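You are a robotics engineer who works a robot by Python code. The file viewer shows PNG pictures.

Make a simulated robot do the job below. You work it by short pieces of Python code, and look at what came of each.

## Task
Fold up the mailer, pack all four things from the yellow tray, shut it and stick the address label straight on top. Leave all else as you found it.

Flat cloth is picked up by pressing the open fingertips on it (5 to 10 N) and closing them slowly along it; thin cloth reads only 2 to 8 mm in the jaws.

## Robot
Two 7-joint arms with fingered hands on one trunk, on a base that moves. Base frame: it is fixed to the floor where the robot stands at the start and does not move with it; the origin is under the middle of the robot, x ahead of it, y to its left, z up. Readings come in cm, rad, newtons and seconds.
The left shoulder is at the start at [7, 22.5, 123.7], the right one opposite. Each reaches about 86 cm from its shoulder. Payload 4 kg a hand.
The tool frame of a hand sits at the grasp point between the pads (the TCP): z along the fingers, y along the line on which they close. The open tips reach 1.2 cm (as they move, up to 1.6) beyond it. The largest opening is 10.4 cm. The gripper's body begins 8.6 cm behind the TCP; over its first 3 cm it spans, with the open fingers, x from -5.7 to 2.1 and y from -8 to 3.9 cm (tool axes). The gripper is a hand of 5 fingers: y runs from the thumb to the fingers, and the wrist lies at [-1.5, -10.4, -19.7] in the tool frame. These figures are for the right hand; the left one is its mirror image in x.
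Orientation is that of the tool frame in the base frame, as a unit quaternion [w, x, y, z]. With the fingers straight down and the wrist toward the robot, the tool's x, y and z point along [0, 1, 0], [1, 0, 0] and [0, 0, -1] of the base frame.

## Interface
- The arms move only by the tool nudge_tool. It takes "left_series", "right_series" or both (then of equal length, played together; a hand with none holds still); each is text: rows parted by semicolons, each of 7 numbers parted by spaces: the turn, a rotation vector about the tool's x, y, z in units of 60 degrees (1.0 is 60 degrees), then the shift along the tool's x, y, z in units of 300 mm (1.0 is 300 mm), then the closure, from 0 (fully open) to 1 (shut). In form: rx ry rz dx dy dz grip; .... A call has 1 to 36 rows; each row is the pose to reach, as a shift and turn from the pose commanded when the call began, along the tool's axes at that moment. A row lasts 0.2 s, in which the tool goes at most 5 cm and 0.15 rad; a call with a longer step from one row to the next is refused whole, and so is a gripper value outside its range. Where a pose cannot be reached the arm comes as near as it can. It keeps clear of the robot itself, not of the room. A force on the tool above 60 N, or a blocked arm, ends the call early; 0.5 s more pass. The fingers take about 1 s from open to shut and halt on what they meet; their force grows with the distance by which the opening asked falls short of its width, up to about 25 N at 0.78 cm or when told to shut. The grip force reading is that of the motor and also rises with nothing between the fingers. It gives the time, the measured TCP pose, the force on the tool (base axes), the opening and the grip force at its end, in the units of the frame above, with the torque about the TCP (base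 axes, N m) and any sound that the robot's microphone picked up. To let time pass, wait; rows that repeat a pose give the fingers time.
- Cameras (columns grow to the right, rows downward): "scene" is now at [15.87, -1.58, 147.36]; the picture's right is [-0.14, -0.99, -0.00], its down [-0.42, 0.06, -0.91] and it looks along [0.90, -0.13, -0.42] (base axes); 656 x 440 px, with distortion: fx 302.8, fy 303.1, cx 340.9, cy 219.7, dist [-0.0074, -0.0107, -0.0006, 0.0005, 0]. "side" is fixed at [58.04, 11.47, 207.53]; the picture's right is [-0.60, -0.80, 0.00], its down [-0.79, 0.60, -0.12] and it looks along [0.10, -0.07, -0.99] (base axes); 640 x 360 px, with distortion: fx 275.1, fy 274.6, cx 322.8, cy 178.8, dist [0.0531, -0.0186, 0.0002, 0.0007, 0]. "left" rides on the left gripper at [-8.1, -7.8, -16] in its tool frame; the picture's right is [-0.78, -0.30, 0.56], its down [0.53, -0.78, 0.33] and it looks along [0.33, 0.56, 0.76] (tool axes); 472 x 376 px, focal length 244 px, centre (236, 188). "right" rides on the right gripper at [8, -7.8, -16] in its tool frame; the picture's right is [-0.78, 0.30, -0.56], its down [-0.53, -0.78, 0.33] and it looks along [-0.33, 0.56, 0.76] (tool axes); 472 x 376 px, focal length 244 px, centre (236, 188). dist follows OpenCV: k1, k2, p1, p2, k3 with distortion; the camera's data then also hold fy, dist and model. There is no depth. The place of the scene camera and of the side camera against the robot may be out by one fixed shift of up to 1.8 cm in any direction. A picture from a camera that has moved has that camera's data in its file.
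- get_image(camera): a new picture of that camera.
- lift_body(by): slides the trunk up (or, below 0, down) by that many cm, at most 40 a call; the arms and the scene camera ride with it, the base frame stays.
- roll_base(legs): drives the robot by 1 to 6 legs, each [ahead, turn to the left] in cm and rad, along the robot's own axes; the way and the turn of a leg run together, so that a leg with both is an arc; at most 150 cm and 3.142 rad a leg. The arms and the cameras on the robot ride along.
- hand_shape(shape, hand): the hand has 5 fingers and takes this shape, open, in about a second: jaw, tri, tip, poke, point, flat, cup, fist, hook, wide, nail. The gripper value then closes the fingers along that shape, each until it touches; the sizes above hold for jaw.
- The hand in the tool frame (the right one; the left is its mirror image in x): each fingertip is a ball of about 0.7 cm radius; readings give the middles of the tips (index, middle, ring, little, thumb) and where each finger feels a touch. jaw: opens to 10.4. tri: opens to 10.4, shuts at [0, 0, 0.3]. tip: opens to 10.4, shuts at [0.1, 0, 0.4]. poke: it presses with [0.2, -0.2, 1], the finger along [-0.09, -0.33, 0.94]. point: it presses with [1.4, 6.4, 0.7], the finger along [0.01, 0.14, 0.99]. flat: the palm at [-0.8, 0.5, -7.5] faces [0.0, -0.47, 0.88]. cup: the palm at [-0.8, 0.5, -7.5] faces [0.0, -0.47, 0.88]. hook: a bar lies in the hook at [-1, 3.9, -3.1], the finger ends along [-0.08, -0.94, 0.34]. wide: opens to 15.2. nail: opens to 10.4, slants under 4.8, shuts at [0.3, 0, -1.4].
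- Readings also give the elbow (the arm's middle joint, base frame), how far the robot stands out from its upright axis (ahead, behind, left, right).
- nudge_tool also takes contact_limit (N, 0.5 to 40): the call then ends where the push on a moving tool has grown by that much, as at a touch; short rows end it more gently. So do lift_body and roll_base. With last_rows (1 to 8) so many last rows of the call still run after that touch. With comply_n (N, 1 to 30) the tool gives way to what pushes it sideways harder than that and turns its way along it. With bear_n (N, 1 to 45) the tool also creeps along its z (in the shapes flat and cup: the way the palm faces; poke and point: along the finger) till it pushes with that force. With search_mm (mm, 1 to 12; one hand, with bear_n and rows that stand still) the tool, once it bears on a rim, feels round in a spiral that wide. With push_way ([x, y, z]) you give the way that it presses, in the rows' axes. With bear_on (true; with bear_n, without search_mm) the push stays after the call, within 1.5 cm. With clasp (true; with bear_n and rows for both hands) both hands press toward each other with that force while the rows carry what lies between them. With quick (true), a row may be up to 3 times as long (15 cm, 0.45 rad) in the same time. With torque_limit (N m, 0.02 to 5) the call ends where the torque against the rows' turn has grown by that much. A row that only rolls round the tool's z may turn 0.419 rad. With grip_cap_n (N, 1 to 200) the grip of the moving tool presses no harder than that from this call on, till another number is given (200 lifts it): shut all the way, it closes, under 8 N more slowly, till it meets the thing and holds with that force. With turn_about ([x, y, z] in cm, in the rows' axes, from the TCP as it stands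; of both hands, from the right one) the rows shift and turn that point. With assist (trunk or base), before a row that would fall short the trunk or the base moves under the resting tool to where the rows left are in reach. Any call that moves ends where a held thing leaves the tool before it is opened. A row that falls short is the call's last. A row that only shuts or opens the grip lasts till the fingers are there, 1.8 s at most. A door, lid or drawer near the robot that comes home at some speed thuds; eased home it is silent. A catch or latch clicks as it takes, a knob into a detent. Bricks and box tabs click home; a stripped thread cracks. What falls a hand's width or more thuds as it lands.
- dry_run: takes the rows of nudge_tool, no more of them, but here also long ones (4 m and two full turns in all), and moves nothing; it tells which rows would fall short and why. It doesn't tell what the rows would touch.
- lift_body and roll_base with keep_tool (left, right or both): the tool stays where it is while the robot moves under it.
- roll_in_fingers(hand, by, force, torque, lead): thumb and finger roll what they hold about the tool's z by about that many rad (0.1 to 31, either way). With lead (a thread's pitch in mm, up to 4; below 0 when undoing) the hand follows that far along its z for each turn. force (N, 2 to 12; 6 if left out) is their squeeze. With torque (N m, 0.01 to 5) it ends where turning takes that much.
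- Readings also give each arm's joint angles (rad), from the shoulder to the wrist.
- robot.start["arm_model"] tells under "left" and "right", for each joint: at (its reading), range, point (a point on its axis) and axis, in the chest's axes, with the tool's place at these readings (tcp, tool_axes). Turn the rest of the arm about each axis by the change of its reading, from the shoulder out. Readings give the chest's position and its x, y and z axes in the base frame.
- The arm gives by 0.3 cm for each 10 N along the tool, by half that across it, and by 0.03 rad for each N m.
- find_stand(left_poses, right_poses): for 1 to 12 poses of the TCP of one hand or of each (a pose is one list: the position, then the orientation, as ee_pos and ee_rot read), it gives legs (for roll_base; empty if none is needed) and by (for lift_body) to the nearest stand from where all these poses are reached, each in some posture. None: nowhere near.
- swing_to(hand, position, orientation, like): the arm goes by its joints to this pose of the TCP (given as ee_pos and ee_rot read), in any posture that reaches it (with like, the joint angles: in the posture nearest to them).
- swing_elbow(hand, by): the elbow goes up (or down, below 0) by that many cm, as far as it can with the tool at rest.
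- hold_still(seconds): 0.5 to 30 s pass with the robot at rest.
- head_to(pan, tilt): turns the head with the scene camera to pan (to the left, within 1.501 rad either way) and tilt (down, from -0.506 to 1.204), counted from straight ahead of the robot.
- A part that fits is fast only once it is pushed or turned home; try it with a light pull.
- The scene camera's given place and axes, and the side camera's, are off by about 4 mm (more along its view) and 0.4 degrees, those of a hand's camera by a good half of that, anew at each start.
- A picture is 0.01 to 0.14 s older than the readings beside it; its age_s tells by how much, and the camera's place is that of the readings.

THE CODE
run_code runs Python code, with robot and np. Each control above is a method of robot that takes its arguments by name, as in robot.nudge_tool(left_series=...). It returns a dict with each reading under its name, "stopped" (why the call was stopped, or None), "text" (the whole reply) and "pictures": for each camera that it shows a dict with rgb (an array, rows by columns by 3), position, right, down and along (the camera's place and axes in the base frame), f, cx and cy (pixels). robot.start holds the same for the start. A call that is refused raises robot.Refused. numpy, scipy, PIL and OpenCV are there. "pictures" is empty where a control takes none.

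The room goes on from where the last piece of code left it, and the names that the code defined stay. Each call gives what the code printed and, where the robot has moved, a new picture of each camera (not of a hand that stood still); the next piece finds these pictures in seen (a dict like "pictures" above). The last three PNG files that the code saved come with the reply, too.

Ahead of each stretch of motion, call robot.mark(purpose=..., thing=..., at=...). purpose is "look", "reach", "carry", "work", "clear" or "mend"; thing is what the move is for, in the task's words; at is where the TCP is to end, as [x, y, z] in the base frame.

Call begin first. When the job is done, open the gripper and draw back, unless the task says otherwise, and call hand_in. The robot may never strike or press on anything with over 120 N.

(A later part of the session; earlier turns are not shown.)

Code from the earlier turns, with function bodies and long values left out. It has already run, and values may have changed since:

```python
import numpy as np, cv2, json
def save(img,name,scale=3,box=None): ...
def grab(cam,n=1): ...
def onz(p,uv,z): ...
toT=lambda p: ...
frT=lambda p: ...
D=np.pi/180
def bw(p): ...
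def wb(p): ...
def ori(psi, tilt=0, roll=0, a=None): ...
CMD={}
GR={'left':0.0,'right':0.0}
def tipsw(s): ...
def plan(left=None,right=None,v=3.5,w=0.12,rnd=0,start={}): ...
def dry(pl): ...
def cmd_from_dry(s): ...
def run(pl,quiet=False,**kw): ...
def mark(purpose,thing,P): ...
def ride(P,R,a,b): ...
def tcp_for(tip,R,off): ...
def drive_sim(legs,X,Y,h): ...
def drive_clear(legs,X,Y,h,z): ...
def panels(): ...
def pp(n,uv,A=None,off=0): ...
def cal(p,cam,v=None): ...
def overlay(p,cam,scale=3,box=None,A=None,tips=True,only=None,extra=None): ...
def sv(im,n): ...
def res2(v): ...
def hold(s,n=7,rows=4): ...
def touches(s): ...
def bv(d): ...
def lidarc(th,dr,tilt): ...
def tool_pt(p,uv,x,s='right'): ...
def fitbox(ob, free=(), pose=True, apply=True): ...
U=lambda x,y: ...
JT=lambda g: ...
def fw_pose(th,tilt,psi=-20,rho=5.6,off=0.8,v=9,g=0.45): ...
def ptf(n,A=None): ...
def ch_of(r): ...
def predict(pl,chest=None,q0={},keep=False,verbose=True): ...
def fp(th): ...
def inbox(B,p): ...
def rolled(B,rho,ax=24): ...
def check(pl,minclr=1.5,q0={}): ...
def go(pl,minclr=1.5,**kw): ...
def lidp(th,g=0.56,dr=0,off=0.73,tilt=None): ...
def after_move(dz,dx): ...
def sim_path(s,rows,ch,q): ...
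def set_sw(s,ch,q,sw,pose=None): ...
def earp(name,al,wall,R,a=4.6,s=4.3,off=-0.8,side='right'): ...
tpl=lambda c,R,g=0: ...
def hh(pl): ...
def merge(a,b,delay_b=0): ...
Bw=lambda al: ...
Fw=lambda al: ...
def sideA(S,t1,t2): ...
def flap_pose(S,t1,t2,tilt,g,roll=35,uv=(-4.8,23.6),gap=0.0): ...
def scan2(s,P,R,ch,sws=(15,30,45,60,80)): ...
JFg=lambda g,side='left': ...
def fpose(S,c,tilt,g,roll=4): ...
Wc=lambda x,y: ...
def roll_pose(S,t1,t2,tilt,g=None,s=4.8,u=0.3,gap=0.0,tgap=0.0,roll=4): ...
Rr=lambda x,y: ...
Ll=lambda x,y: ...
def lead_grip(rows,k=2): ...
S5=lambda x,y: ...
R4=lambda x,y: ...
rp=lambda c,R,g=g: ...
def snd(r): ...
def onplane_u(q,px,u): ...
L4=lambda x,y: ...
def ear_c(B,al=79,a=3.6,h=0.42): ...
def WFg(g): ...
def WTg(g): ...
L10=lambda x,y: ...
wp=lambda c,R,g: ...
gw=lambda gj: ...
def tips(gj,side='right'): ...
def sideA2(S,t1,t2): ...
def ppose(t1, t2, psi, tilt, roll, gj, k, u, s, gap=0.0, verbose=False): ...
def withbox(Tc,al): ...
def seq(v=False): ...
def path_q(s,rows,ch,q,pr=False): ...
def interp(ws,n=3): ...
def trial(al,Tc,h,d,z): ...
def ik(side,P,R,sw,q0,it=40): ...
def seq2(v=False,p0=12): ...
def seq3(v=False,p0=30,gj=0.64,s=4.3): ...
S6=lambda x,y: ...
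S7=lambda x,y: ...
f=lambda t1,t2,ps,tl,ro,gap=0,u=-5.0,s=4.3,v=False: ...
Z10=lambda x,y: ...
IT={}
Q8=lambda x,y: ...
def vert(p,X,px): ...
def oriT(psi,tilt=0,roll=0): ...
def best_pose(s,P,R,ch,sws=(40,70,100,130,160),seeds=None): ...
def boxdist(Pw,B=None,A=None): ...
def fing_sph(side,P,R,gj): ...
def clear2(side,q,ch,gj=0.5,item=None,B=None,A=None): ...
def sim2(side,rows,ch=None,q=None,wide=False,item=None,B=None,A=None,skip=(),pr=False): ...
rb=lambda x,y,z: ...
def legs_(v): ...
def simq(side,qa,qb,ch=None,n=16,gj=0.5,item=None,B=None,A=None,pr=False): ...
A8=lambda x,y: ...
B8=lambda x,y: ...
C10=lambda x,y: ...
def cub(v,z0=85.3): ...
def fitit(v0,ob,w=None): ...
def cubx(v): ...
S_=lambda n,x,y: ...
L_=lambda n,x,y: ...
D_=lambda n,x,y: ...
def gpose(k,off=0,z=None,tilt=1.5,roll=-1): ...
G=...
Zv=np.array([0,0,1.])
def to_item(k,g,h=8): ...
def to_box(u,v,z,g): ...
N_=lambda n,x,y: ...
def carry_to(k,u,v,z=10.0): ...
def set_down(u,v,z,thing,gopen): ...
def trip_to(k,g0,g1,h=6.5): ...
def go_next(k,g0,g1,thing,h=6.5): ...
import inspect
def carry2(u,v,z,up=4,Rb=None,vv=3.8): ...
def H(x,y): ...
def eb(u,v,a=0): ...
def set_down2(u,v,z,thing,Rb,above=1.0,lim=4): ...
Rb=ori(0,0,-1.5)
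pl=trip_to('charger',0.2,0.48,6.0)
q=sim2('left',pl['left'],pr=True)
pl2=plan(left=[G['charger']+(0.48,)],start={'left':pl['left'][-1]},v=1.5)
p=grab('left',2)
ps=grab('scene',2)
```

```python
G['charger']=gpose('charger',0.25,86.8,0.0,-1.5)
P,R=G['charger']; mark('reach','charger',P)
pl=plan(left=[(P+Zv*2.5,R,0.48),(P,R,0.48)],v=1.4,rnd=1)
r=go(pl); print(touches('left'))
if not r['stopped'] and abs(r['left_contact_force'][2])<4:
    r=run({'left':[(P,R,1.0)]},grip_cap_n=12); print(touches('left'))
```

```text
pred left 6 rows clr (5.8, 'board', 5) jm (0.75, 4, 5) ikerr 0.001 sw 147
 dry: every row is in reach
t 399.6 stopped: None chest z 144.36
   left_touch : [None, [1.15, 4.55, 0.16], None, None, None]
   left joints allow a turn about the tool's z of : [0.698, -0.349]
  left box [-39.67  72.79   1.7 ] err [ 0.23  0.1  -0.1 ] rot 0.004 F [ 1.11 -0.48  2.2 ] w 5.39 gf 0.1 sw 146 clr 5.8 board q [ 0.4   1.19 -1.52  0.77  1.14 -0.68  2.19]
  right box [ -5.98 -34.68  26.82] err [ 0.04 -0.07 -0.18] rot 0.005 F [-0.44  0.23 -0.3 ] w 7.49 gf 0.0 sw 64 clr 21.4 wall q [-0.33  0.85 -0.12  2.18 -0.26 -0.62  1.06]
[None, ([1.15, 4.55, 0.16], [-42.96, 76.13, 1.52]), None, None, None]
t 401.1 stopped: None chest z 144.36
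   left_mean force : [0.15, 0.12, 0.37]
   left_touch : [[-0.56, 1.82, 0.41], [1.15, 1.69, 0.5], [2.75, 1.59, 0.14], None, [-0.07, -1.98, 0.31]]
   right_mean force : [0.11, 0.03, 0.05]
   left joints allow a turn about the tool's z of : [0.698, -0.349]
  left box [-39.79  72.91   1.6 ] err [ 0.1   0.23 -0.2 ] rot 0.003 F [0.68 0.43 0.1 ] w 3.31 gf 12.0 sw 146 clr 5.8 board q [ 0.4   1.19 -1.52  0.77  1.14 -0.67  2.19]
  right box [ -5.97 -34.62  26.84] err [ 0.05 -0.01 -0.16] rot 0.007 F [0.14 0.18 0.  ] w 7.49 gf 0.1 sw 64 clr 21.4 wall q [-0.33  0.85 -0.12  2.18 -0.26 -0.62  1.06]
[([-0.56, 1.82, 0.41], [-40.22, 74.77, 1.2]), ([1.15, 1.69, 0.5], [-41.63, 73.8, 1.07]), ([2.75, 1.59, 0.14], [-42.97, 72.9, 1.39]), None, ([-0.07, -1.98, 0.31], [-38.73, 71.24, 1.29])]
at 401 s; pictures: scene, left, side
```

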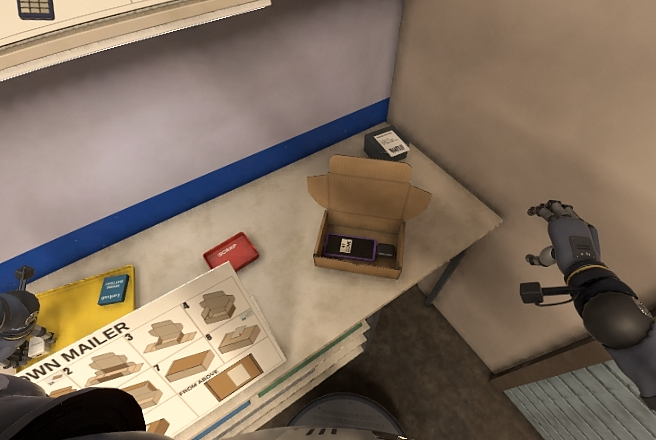

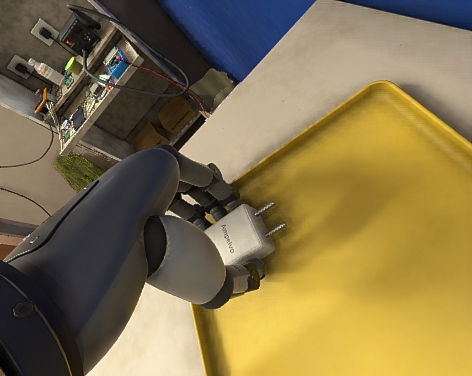

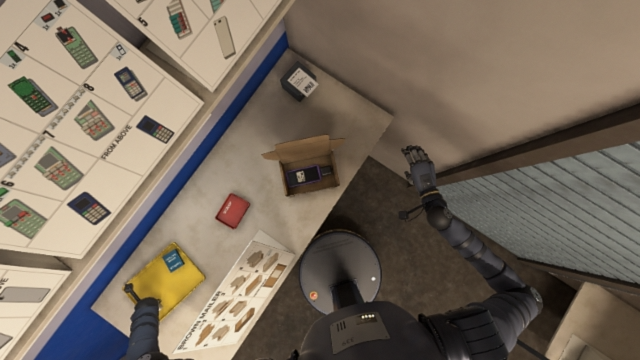

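```python
pl=carry2(0.55,-1.8,9.5,up=7,vv=4.3)
CH=[[x,y,0.3] for x in (-3.2,-1.5,3.1) for y in(-1.8,1.8)]
q=sim2('left',[(a,b,0.68) for a,b,c in pl['left']],item=CH)
mark('carry','charger',bw([0.55,-1.8,2.55]))
r=go(pl); snd(r); print(touches('left'))
p=grab('left',2); ps=grab('scene',2)
sv(overlay(p,'left',2.5,only=['base','F','B','oL','iL','oR','iR']),'a.png')
```

```text
sim left 26 rows {'back': (11.4, 3, 13), 'shelf': (9.9, 4, 9), 'board': (5.6, 15, 15), 'red': (11.6, 11, 25), 'walls': (4.1, 25, 22), 'lid': (2.7, 25, 32)} jm (0.47, 6, 14) e 0.000 dq 0.17 sw 77 [ 0.95  0.24 -1.6   1.27  0.35 -0.99  1.39]
 pred left 26 rows clr (5.6, 'board', 15) jm (0.47, 6, 14) ikerr 0.000 sw 77
 dry: every row is in reach
t 407.4 stopped: None chest z 144.3
   left_touch : [[-0.55, 1.83, 0.41], [1.15, 1.64, 0.39], [2.68, 1.67, 0.02], None, [-0.02, -1.97, 0.29]]
   left joints allow a turn about the tool's z of : [0.698, -1.222]
  left box [ 0.41 -1.62  9.46] err [-0.14  0.18 -0.04] rot 0.004 F [-0.05 -0.13  0.1 ] w 3.17 gf 12.1 sw 77 clr 6.1 board q [ 0.95  0.25 -1.61  1.28  0.35 -0.99  1.41]
  right box [ -5.96 -34.65  26.82] err [ 0.06 -0.04 -0.18] rot 0.005 F [-0.44  0.23  0.3 ] w 7.49 gf 0.0 sw 64 clr 21.3 wall q [-0.33  0.85 -0.12  2.18 -0.25 -0.62  1.06]
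   sound: []
[([-0.55, 1.83, 0.41], [2.24, -2.18, 9.07]), ([1.15, 1.64, 0.39], [2.05, -0.48, 9.04]), ([2.68, 1.67, 0.02], [2.07, 1.06, 9.37]), None, ([-0.02, -1.97, 0.29], [-1.56, -1.65, 9.16])]
at 407 s; pictures: scene, left, side, a.png
```

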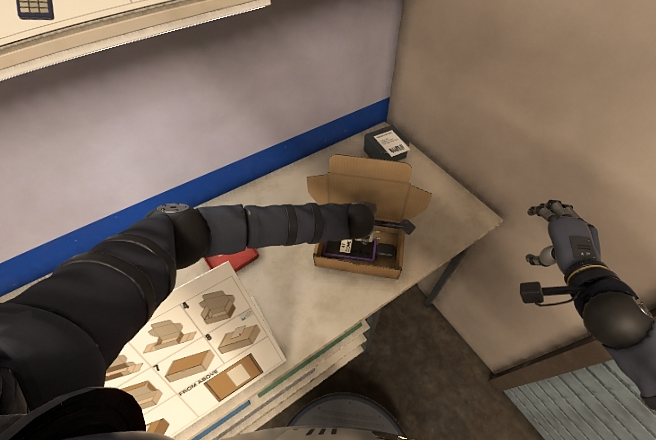

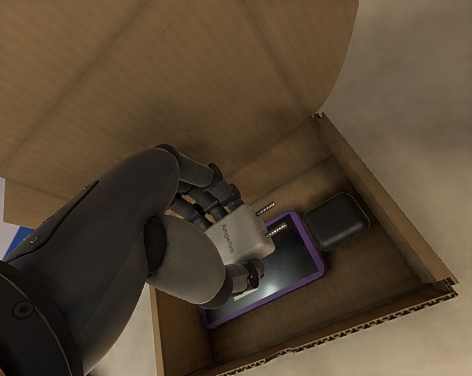

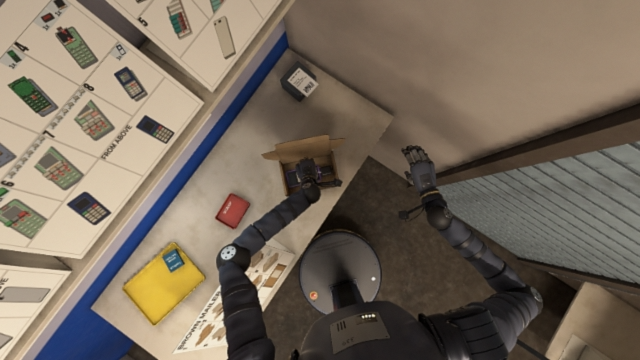

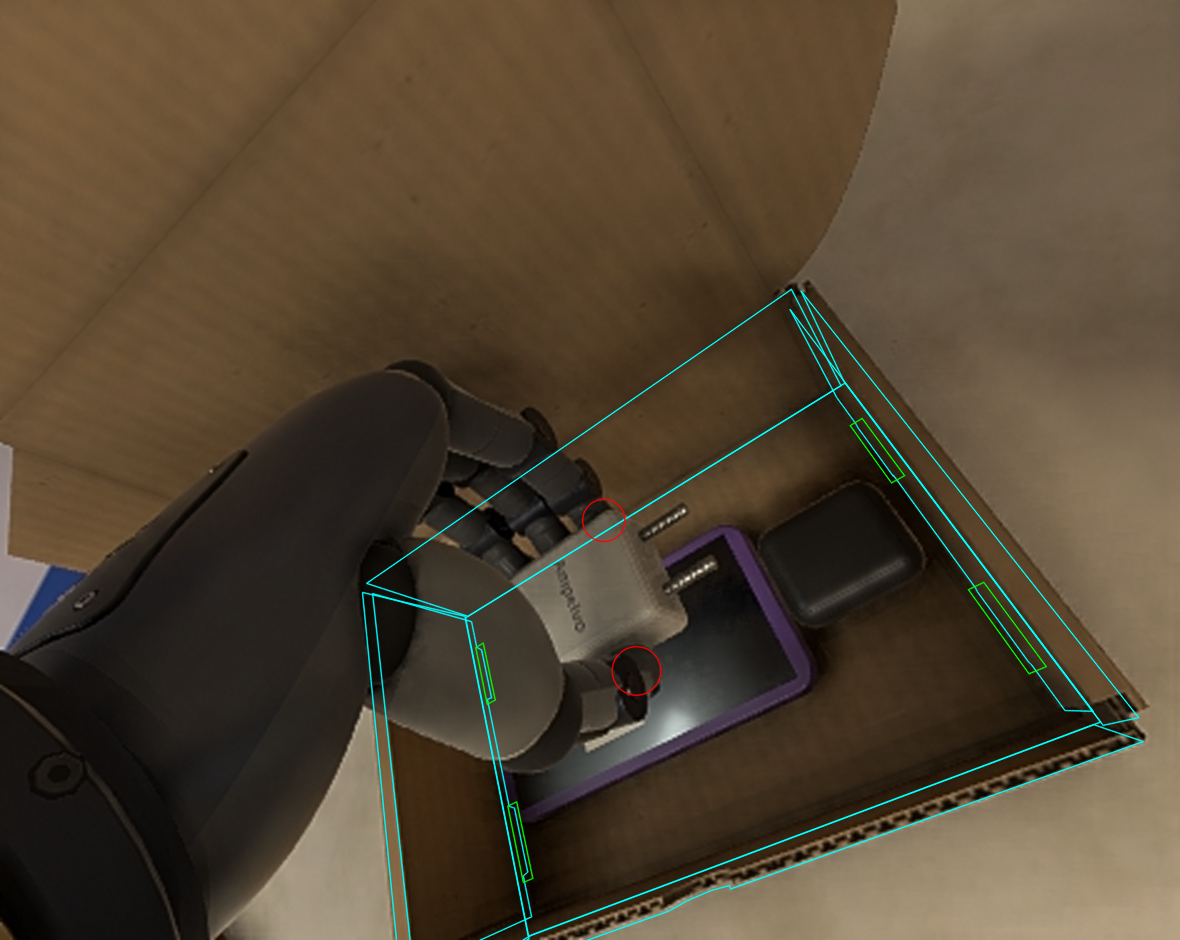

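```python
r=set_down2(0.55,-2.0,2.55,'charger',Rb,above=0.8,lim=3); print(touches('left'))
pd=grab('side',3); ps=grab('scene',3)
sv(overlay(pd,'side',12,(120,230,220,330),only=[],extra=cubx(IT['teal'])[:1]+[[frT([x,y,86.4]) for x,y in IT['tray']]]),'a.png')
p=grab('left',2); sv(overlay(p,'left',2.5,only=['base','F','B','oL','iL','oR','iR']),'b.png')
```

```text
pred left 4 rows clr (4.7, 'board', 3) jm (0.55, 2, 3) ikerr 0.000 sw 77
 dry: every row is in reach
t 408.7 stopped: None chest z 144.3
   left_touch : [[-0.54, 1.8, 0.42], [1.11, 1.65, 0.41], [2.68, 1.71, -0.01], None, [-0.06, -2.02, 0.28]]
   left joints allow a turn about the tool's z of : [0.698, -0.873]
  left box [ 0.43 -1.94  3.26] err [-0.12  0.06 -0.09] rot 0.004 F [-0.15 -0.62  0.3 ] w 3.17 gf 12.2 sw 75 clr 4.5 board q [ 0.86  0.15 -1.61  1.04  0.27 -0.84  1.42]
  right box [ -5.96 -34.66  26.82] err [ 0.06 -0.05 -0.18] rot 0.005 F [-0.23 -0.22 -0.2 ] w 7.49 gf 0.0 sw 64 clr 21.4 wall q [-0.33  0.85 -0.12  2.18 -0.25 -0.62  1.06]
 pred left 6 rows clr (4.6, 'board', 5) jm (0.53, 2, 4) ikerr 0.000 sw 75
 dry: every row is in reach
t 410.3 stopped: stopped in row 6 (left hand): the force on the tool changed by as much as was asked; the commanded pose now lies on the row's line, as far along as the tool got chest z 144.29
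   left_touch : [[-0.64, 1.78, 0.46], [1.03, 1.73, 0.45], [2.61, 1.6, -0.02], None, [0.02, -1.99, 0.31]]
   left joints allow a turn about the tool's z of : [0.698, -0.873]
   stopped in row 6 (left hand) : the force on the tool changed by as much as was asked; the commanded pose now lies on the row's line, as far along as the tool got
  left box [ 0.54 -1.91  2.73] err [-0.03  0.17  0.03] rot 0.000 F [0.54 0.03 1.1 ] w 3.15 gf 12.4 sw 75 clr 4.5 board q [ 0.85  0.14 -1.61  1.01  0.27 -0.82  1.42]
  right box [ -5.98 -34.65  26.83] err [ 0.04 -0.04 -0.17] rot 0.005 F [-0.31 -0.04  0.3 ] w 7.49 gf 0.1 sw 64 clr 21.4 wall q [-0.33  0.85 -0.12  2.18 -0.25 -0.62  1.06]
   sound: []
[([-0.64, 1.78, 0.46], [2.33, -2.56, 2.29]), ([1.03, 1.73, 0.45], [2.27, -0.89, 2.26]), ([2.61, 1.6, -0.02], [2.14, 0.7, 2.68]), None, ([0.02, -1.99, 0.31], [-1.44, -1.9, 2.41])]
at 410 s; pictures: scene, left, side, a.png, b.png
```

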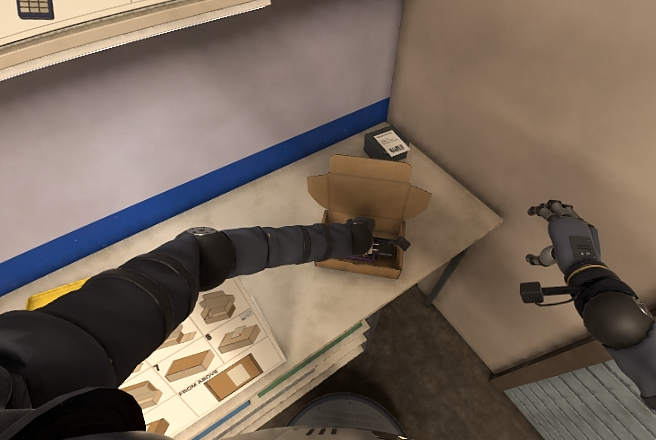

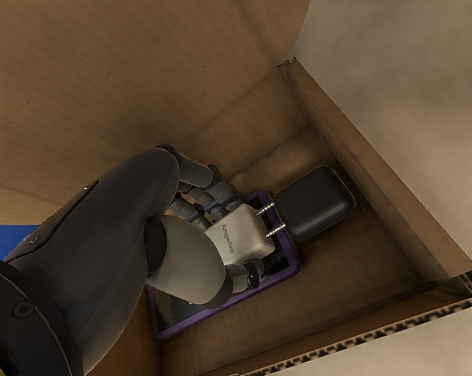

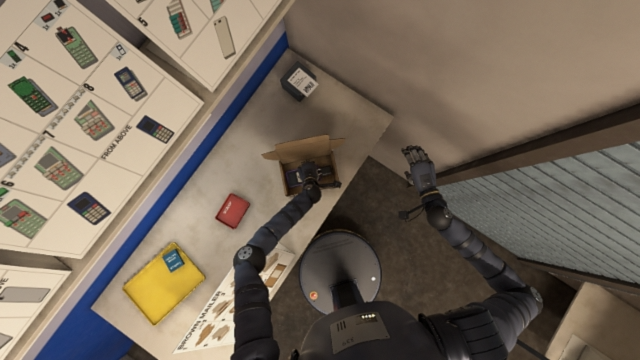

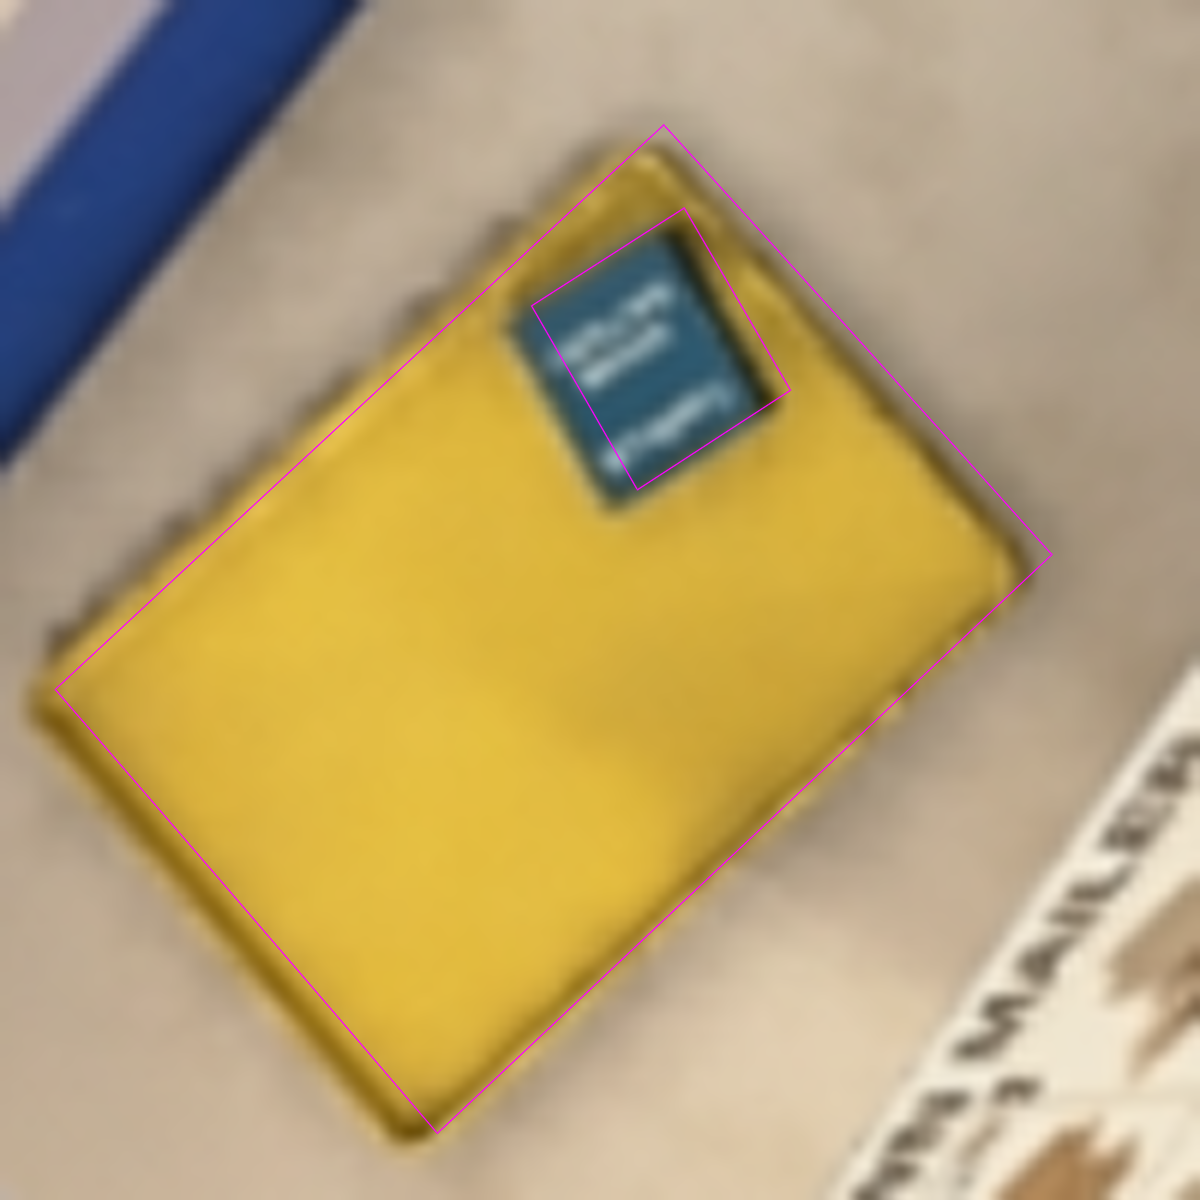

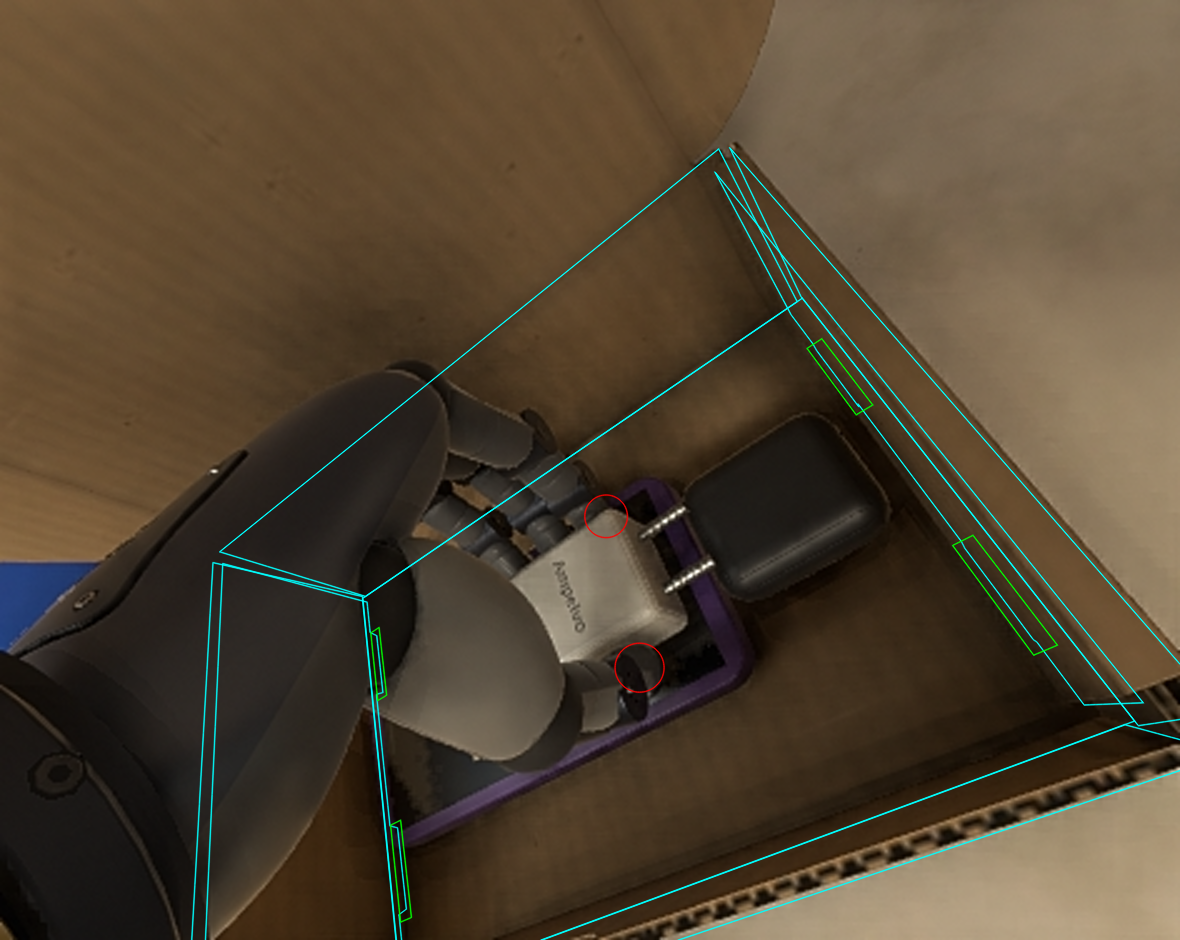

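```python
qd=cal(pd,'side')
f12=lambda x,y: np.array([(x+0.5)/12-0.5+120,(y+0.5)/12-0.5+230])
d=toT(onz(qd,f12(639,368),86.45))-toT(onz(qd,f12(661,348),86.45)); print(d)
IT['teal'][:2]+=d[:2]; IT['tray']=IT['tray']+d[:2]
G['teal']=gpose('teal',-1.0,86.45,0.0,-1.5)
GR['left']=0.55
pl=trip_to('teal',0.55,0.3,6.0)
q=sim2('left',pl['left'])
pl2=plan(left=[G['teal']+(0.3,)],start={'left':pl['left'][-1]},v=1.5)
sim2('left',pl2['left'],q=q,pr=True)
GR['left']=1
```

```text
[[0.21 0.95 0.  ]]
Traceback (most recent call last):
  File "code185", line 4, in <module>
    IT['teal'][:2]+=d[:2]; IT['tray']=IT['tray']+d[:2]
    ^^^^^^^^^^^^^^^^^^^^^
ValueError: operands could not be broadcast together with shapes (2,) (1,3) (2,)
at 410 s; pictures: none, as the robot has not moved
```

```python
d=d[0]; IT['teal'][:2]+=d[:2]; IT['tray']=IT['tray']+d[:2]; print(IT['teal'])
G['teal']=gpose('teal',-1.0,86.45,0.0,-1.5)
GR['left']=0.55
pl=trip_to('teal',0.55,0.3,6.0)
q=sim2('left',pl['left'])
pl2=plan(left=[G['teal']+(0.3,)],start={'left':pl['left'][-1]},v=1.5)
sim2('left',pl2['left'],q=q,pr=True)
GR['left']=1
```

```text
[100.34  44.95 -22.75   7.52   6.02   1.16]
 sim left 22 rows {'back': (9.5, 21, 13), 'shelf': (11.5, 18, 8), 'board': (4.7, 0, 7), 'red': (11.5, 14, 25), 'walls': (1.5, 0, 30), 'lid': (1.9, 0, 30)} jm (0.46, 6, 12) e 0.000 dq 0.16 sw 116 [ 0.58  1.21 -1.31  1.18  0.8  -1.11  2.26]
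0 [99.4 45.3 91.9] [ 0.57  1.2  -1.31  1.16  0.8  -1.09  2.26] 117 {}
1 [99.4 45.3 90.8] [ 0.56  1.17 -1.32  1.12  0.8  -1.07  2.26] 117 {}
2 [99.4 45.3 89.4] [ 0.56  1.13 -1.32  1.07  0.79 -1.05  2.26] 117 {}
3 [99.4 45.3 88.1] [ 0.55  1.1  -1.33  1.01  0.79 -1.02  2.25] 117 {'board': 7.5}
4 [99.4 45.3 87. ] [ 0.54  1.06 -1.33  0.95  0.79 -1.    2.25] 117 {'board': 6.8}
5 [99.4 45.3 86.4] [ 0.54  1.04 -1.33  0.92  0.79 -0.99  2.24] 117 {'board': 6.5}
 sim left 6 rows {'back': (9.5, 0, 13), 'board': (6.5, 5, 8)} jm (0.74, 7, 1) e 0.001 dq 0.06 sw 117 [ 0.54  1.04 -1.33  0.92  0.79 -0.99  2.24]
at 410 s; pictures: none, as the robot has not moved
```

```python
r=go_next('teal',0.55,0.3,'spare battery',6.0)
p=grab('left',2); ps=grab('scene',2)
sv(overlay(p,'left',2.5,only=[],extra=cubx(IT['teal'])+[[frT([x,y,86.4]) for x,y in IT['tray']]]),'a.png')
sv(overlay(ps,'scene',8,(295,145,445,290),only=['F','B','oL','iL','oR','iR','lid','dL','dR']),'b.png')
sv(overlay(ps,'scene',10,(50,230,170,340),only=[],extra=cubx(IT['teal'])+[[frT([x,y,86.4]) for x,y in IT['tray']]]),'c.png')
```

```text
pred left 23 rows clr (4.6, 'board', 0) jm (0.46, 6, 13) ikerr 0.000 sw 116
 dry: every row is in reach
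t 416.2 stopped: None chest z 144.27
   left joints allow a turn about the tool's z of : [1.396, -1.047]
  left box [-24.53  63.31   7.61] err [0.14 0.15 0.16] rot 0.007 F [ 0.38 -0.82 -0.3 ] w 7.25 gf 0.0 sw 116 clr 9.3 back q [ 0.57  1.22 -1.3   1.18  0.81 -1.11  2.24]
  right box [ -5.98 -34.63  26.84] err [ 0.04 -0.02 -0.16] rot 0.007 F [ 0.4  -0.14  0.1 ] w 7.49 gf 0.1 sw 64 clr 21.4 wall q [-0.33  0.86 -0.12  2.18 -0.25 -0.62  1.06]
   sound: []
at 416 s; pictures: scene, left, side, a.png, b.png, c.png
```

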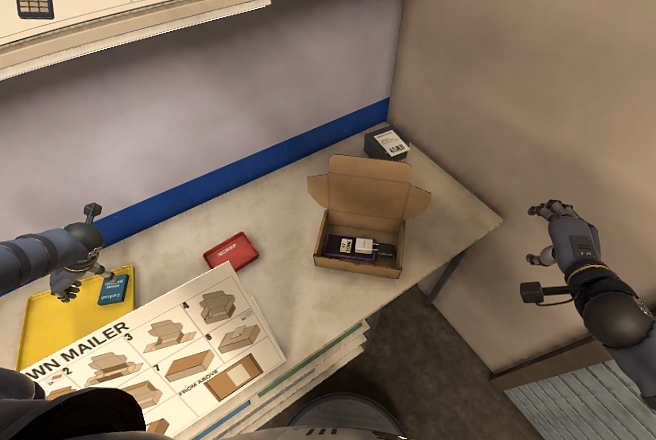

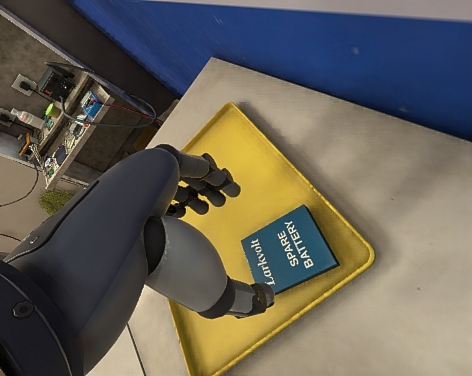

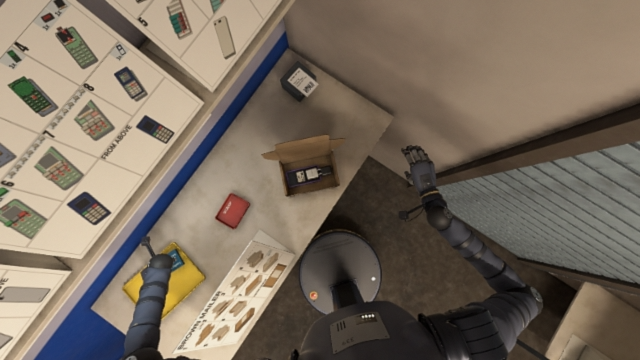

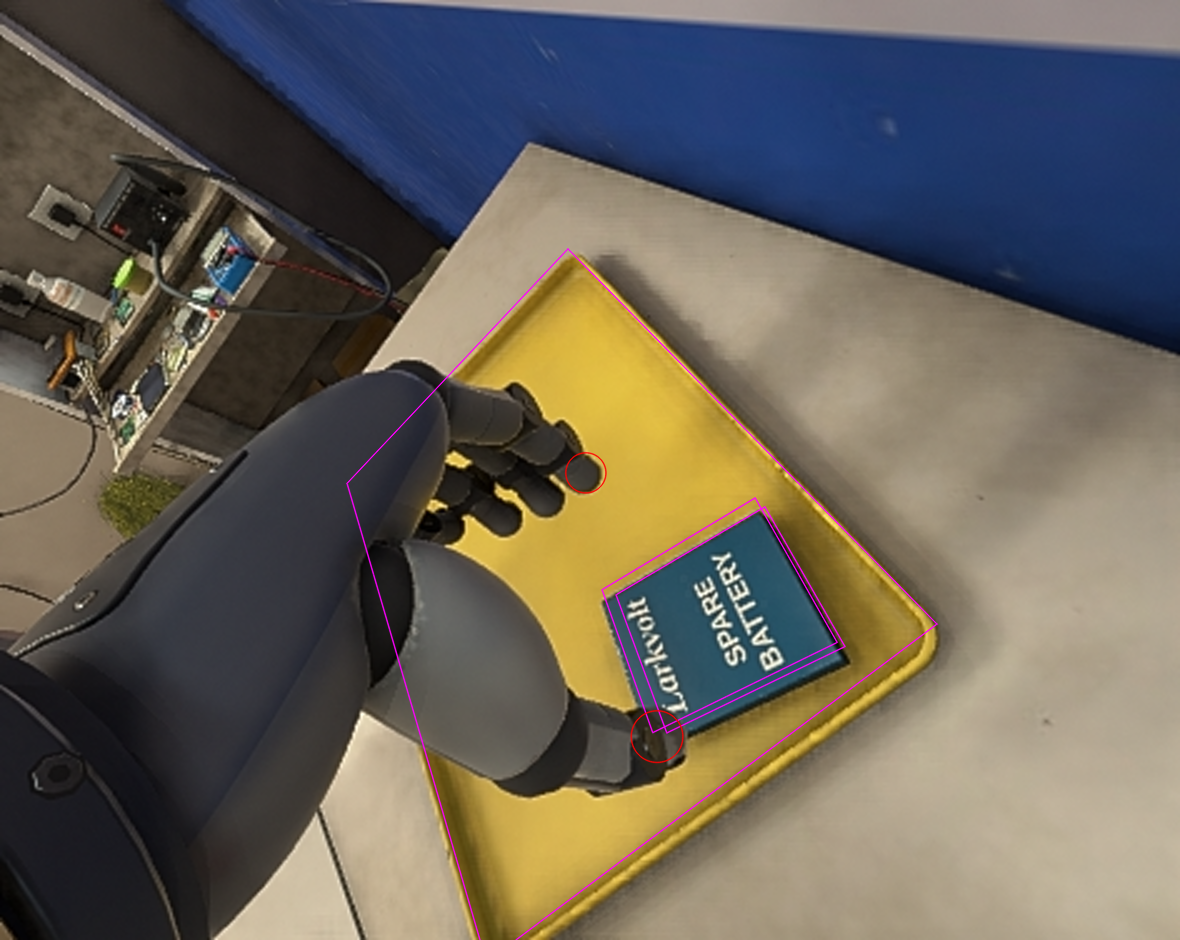

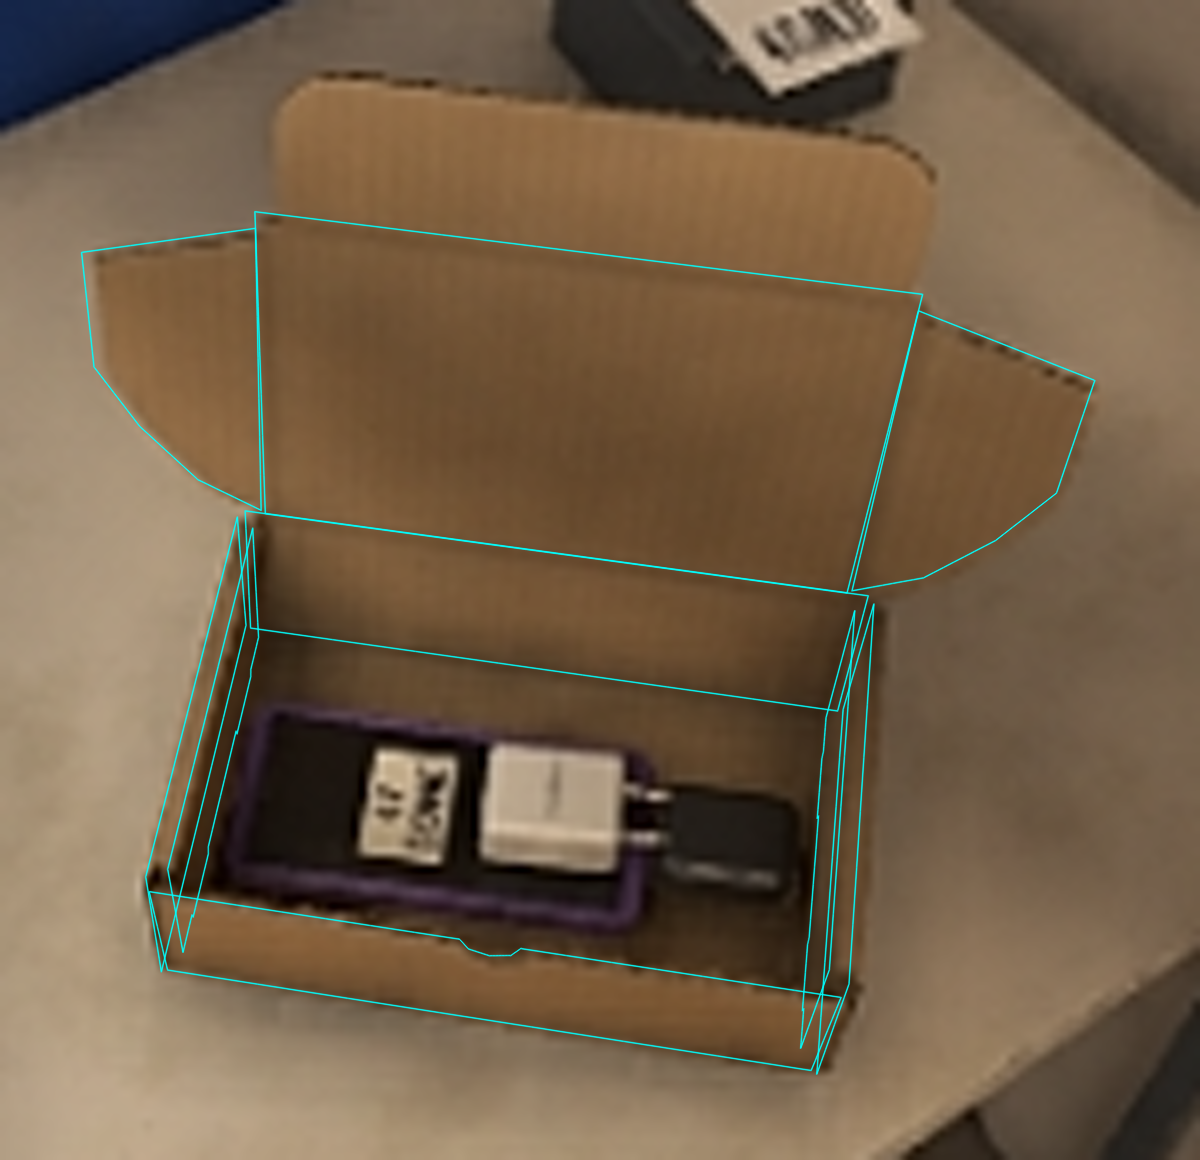

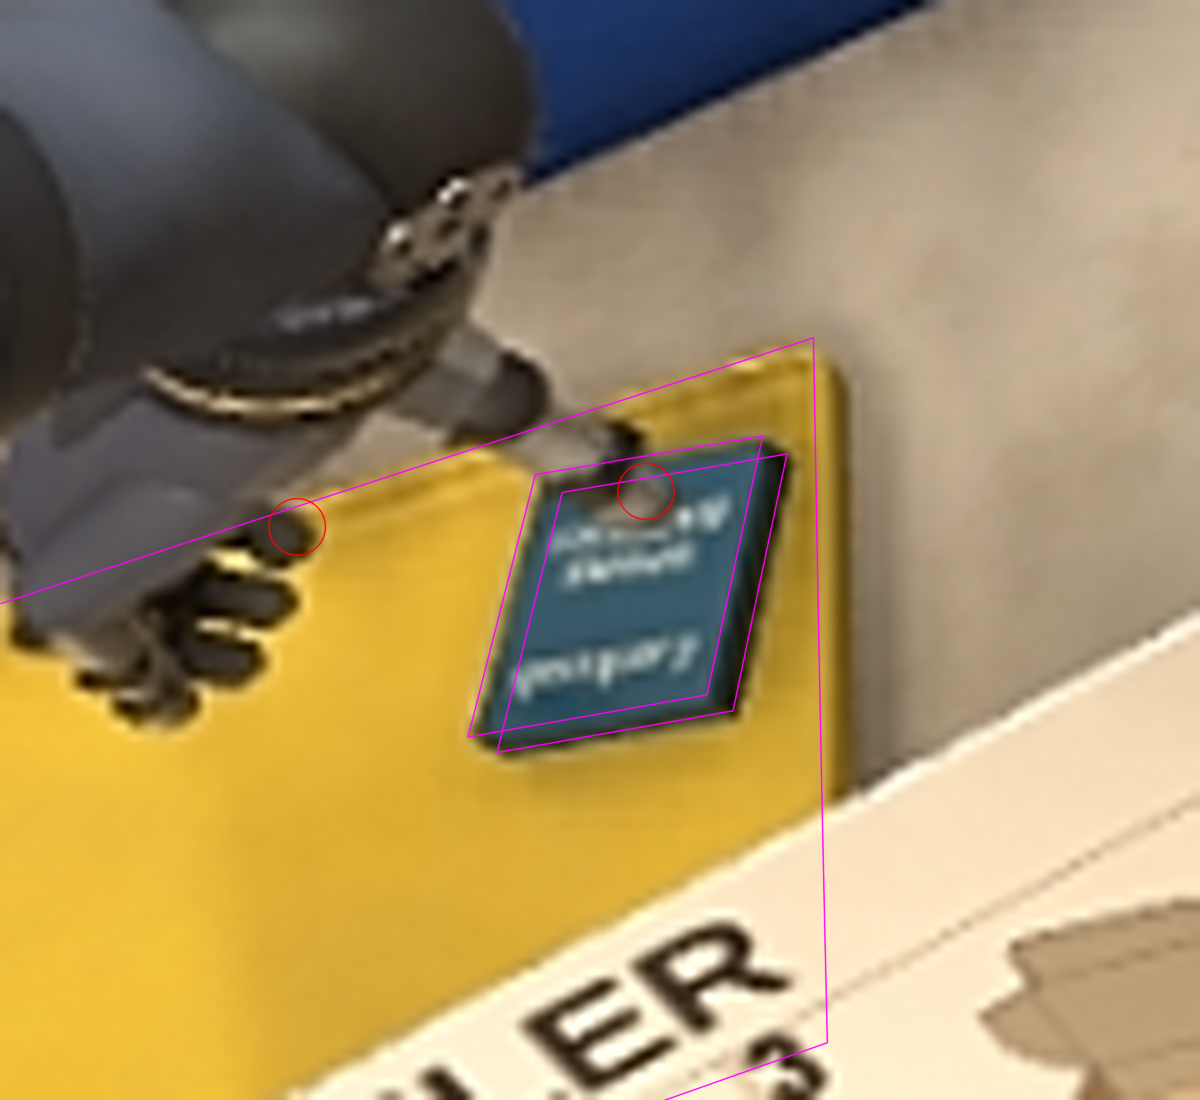

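```python
save(p['rgb'],'a.png',8,(230,190,390,340))
q=cal(p,'left')
Hh_=lambda x,y: np.array([(x+0.5)/2.5-0.5,(y+0.5)/2.5-0.5])
for n,px,z in [('FR',(843,657),86.45),('FL',(760,511),86.45),('NL',(603,600),86.45),('R',(692,733),86.45),('rim a',(900,668),86.4),('rim b',(600,890),86.4)]:
    print(n,toT(onz(q,Hh_(*px),z)))
```

```text
FR [[102.39  40.29  86.45]]
FL [[104.67  45.76  86.45]]
NL [[97.76 48.81 86.45]]
R [[96.83 42.5  86.45]]
rim a [[103.27  38.85  86.4 ]]
rim b [[90.42 41.55 86.4 ]]
at 416 s; pictures: a.png
```

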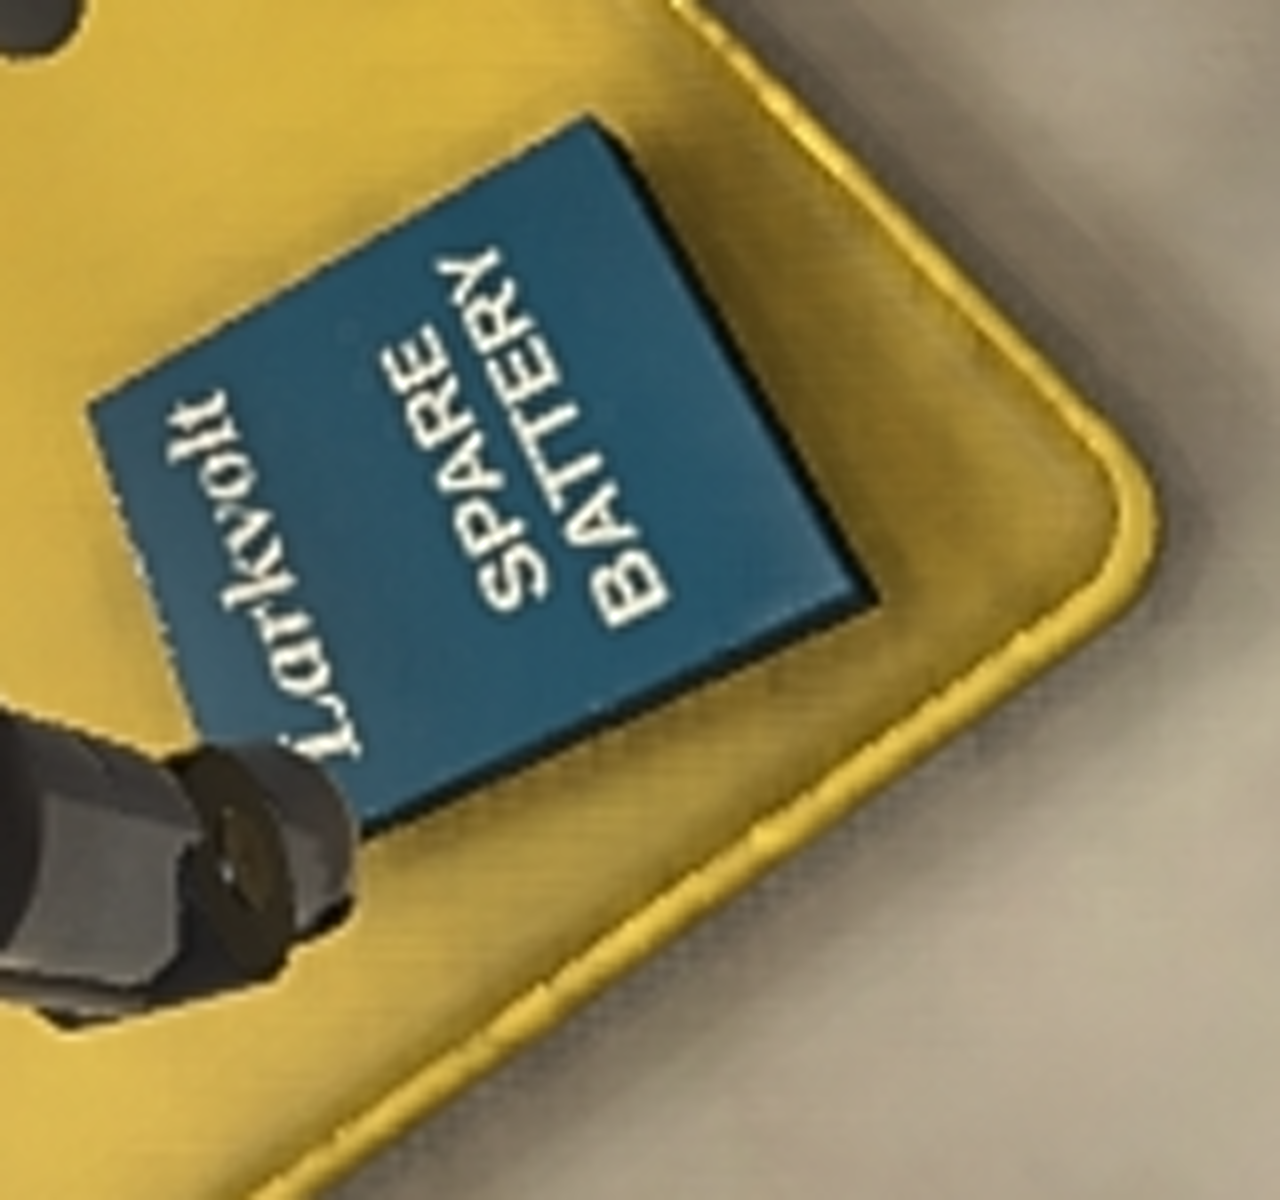

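```python
f8=lambda x,y: np.array([(x+0.5)/8-0.5+230,(y+0.5)/8-0.5+190])
PT={n:toT(onz(q,f8(*px),z))[0] for n,px,z in [('FR',(853,578),86.5),('FL',(588,117),86.5),('NL',(87,408),86.5),('R',(370,820),86.5),('r1',(1060,605),86.4),('r2',(700,862),86.4),('r3',(300,1157),86.4)]}
print(PT)
ax=(PT['FL']-PT['NL'])[:2]; print(np.linalg.norm(ax),np.degrees(np.arctan2(ax[1],ax[0]))); ax2=(PT['FR']-PT['R'])[:2]; print(np.degrees(np.arctan2(ax2[1],ax2[0])),np.linalg.norm((PT['FL']-PT['FR'])[:2]))
c=(PT['FR']+PT['NL'])[:2]/2; print(c)
rd=(PT['r1']-PT['r3'])[:2]; rd/=np.linalg.norm(rd); rn=np.array([-rd[1],rd[0]])
a=-22.7*D; e=np.array([np.cos(a),np.sin(a)]); n_=np.array([-e[1],e[0]])
for off in(-1,-0.5,0,0.5,1): print(off,(c+e*off-n_*3.0-PT['r2'][:2])@rn)
```

```text
{'FR': array([102.4 ,  40.35,  86.5 ]), 'FL': array([104.63,  45.78,  86.5 ]), 'NL': array([97.68, 48.76, 86.5 ]), 'R': array([96.85, 42.58, 86.5 ]), 'r1': array([103.48,  38.8 ,  86.4 ]), 'r2': array([99.15, 39.78, 86.4 ]), 'r3': array([93.73, 40.93, 86.4 ])}
7.564490414060615 -23.19637338026235
-21.86169263044934 5.869008251744602
[100.04  44.56]
-1 2.082772176928794
-0.5 1.9928515494939678
0 1.9029309220591415
0.5 1.8130102946243152
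1 1.7230896671894889
at 416 s; pictures: none, as the robot has not moved
```

```python
qs=cal(ps,'scene'); print([wb(onz(qs,A8(x,y),88.35))[0] for x,y in [(490,748),(622,757),(480,835)]])
IT['teal'][:3]=[100.04,44.58,-22.6]
P,R=gpose('teal',0.45,86.42,0.0,-1.5); P=P+R[:,1]*0.2; G['teal']=(P,R)
mark('reach','spare battery',P)
r=go(plan(left=[(P+Zv*3.0,R,0.35),(P+Zv*1.6,R,0.35)],v=1.3,rnd=0.8)); 
p=grab('left',2)
tw=tipsw('left'); ex=[[t+np.array([0.7*np.cos(a),0.7*np.sin(a),86.5-t[2]]) for a in np.linspace(0,6.28,16)] for t in tw[[0,1,4]]]
sv(overlay(p,'left',6,(180,150,380,340),only=[],extra=cubx(IT['teal'])[:1]+ex),'a.png')
```

```text
[array([1.57, 1.22, 3.35]), array([ 1.98, -3.48,  3.35]), array([-2.02,  1.06,  3.35])]
 pred left 6 rows clr (7.7, 'board', 5) jm (0.74, 7, 0) ikerr 0.001 sw 115
 dry: every row is in reach
t 417.9 stopped: None chest z 144.27
   left joints allow a turn about the tool's z of : [2.094, -0.524]
  left box [-23.28  63.58   3.11] err [0.08 0.19 0.09] rot 0.006 F [ 0.53 -0.19  0.5 ] w 6.81 gf 0.1 sw 114 clr 7.8 board q [ 0.57  1.05 -1.29  0.93  0.8  -1.03  2.19]
  right box [ -5.98 -34.63  26.84] err [ 0.04 -0.02 -0.16] rot 0.007 F [ 0.76  0.03 -0.4 ] w 7.49 gf 0.0 sw 64 clr 21.4 wall q [-0.33  0.85 -0.12  2.18 -0.25 -0.62  1.06]
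at 418 s; pictures: scene, left, side, a.png
```

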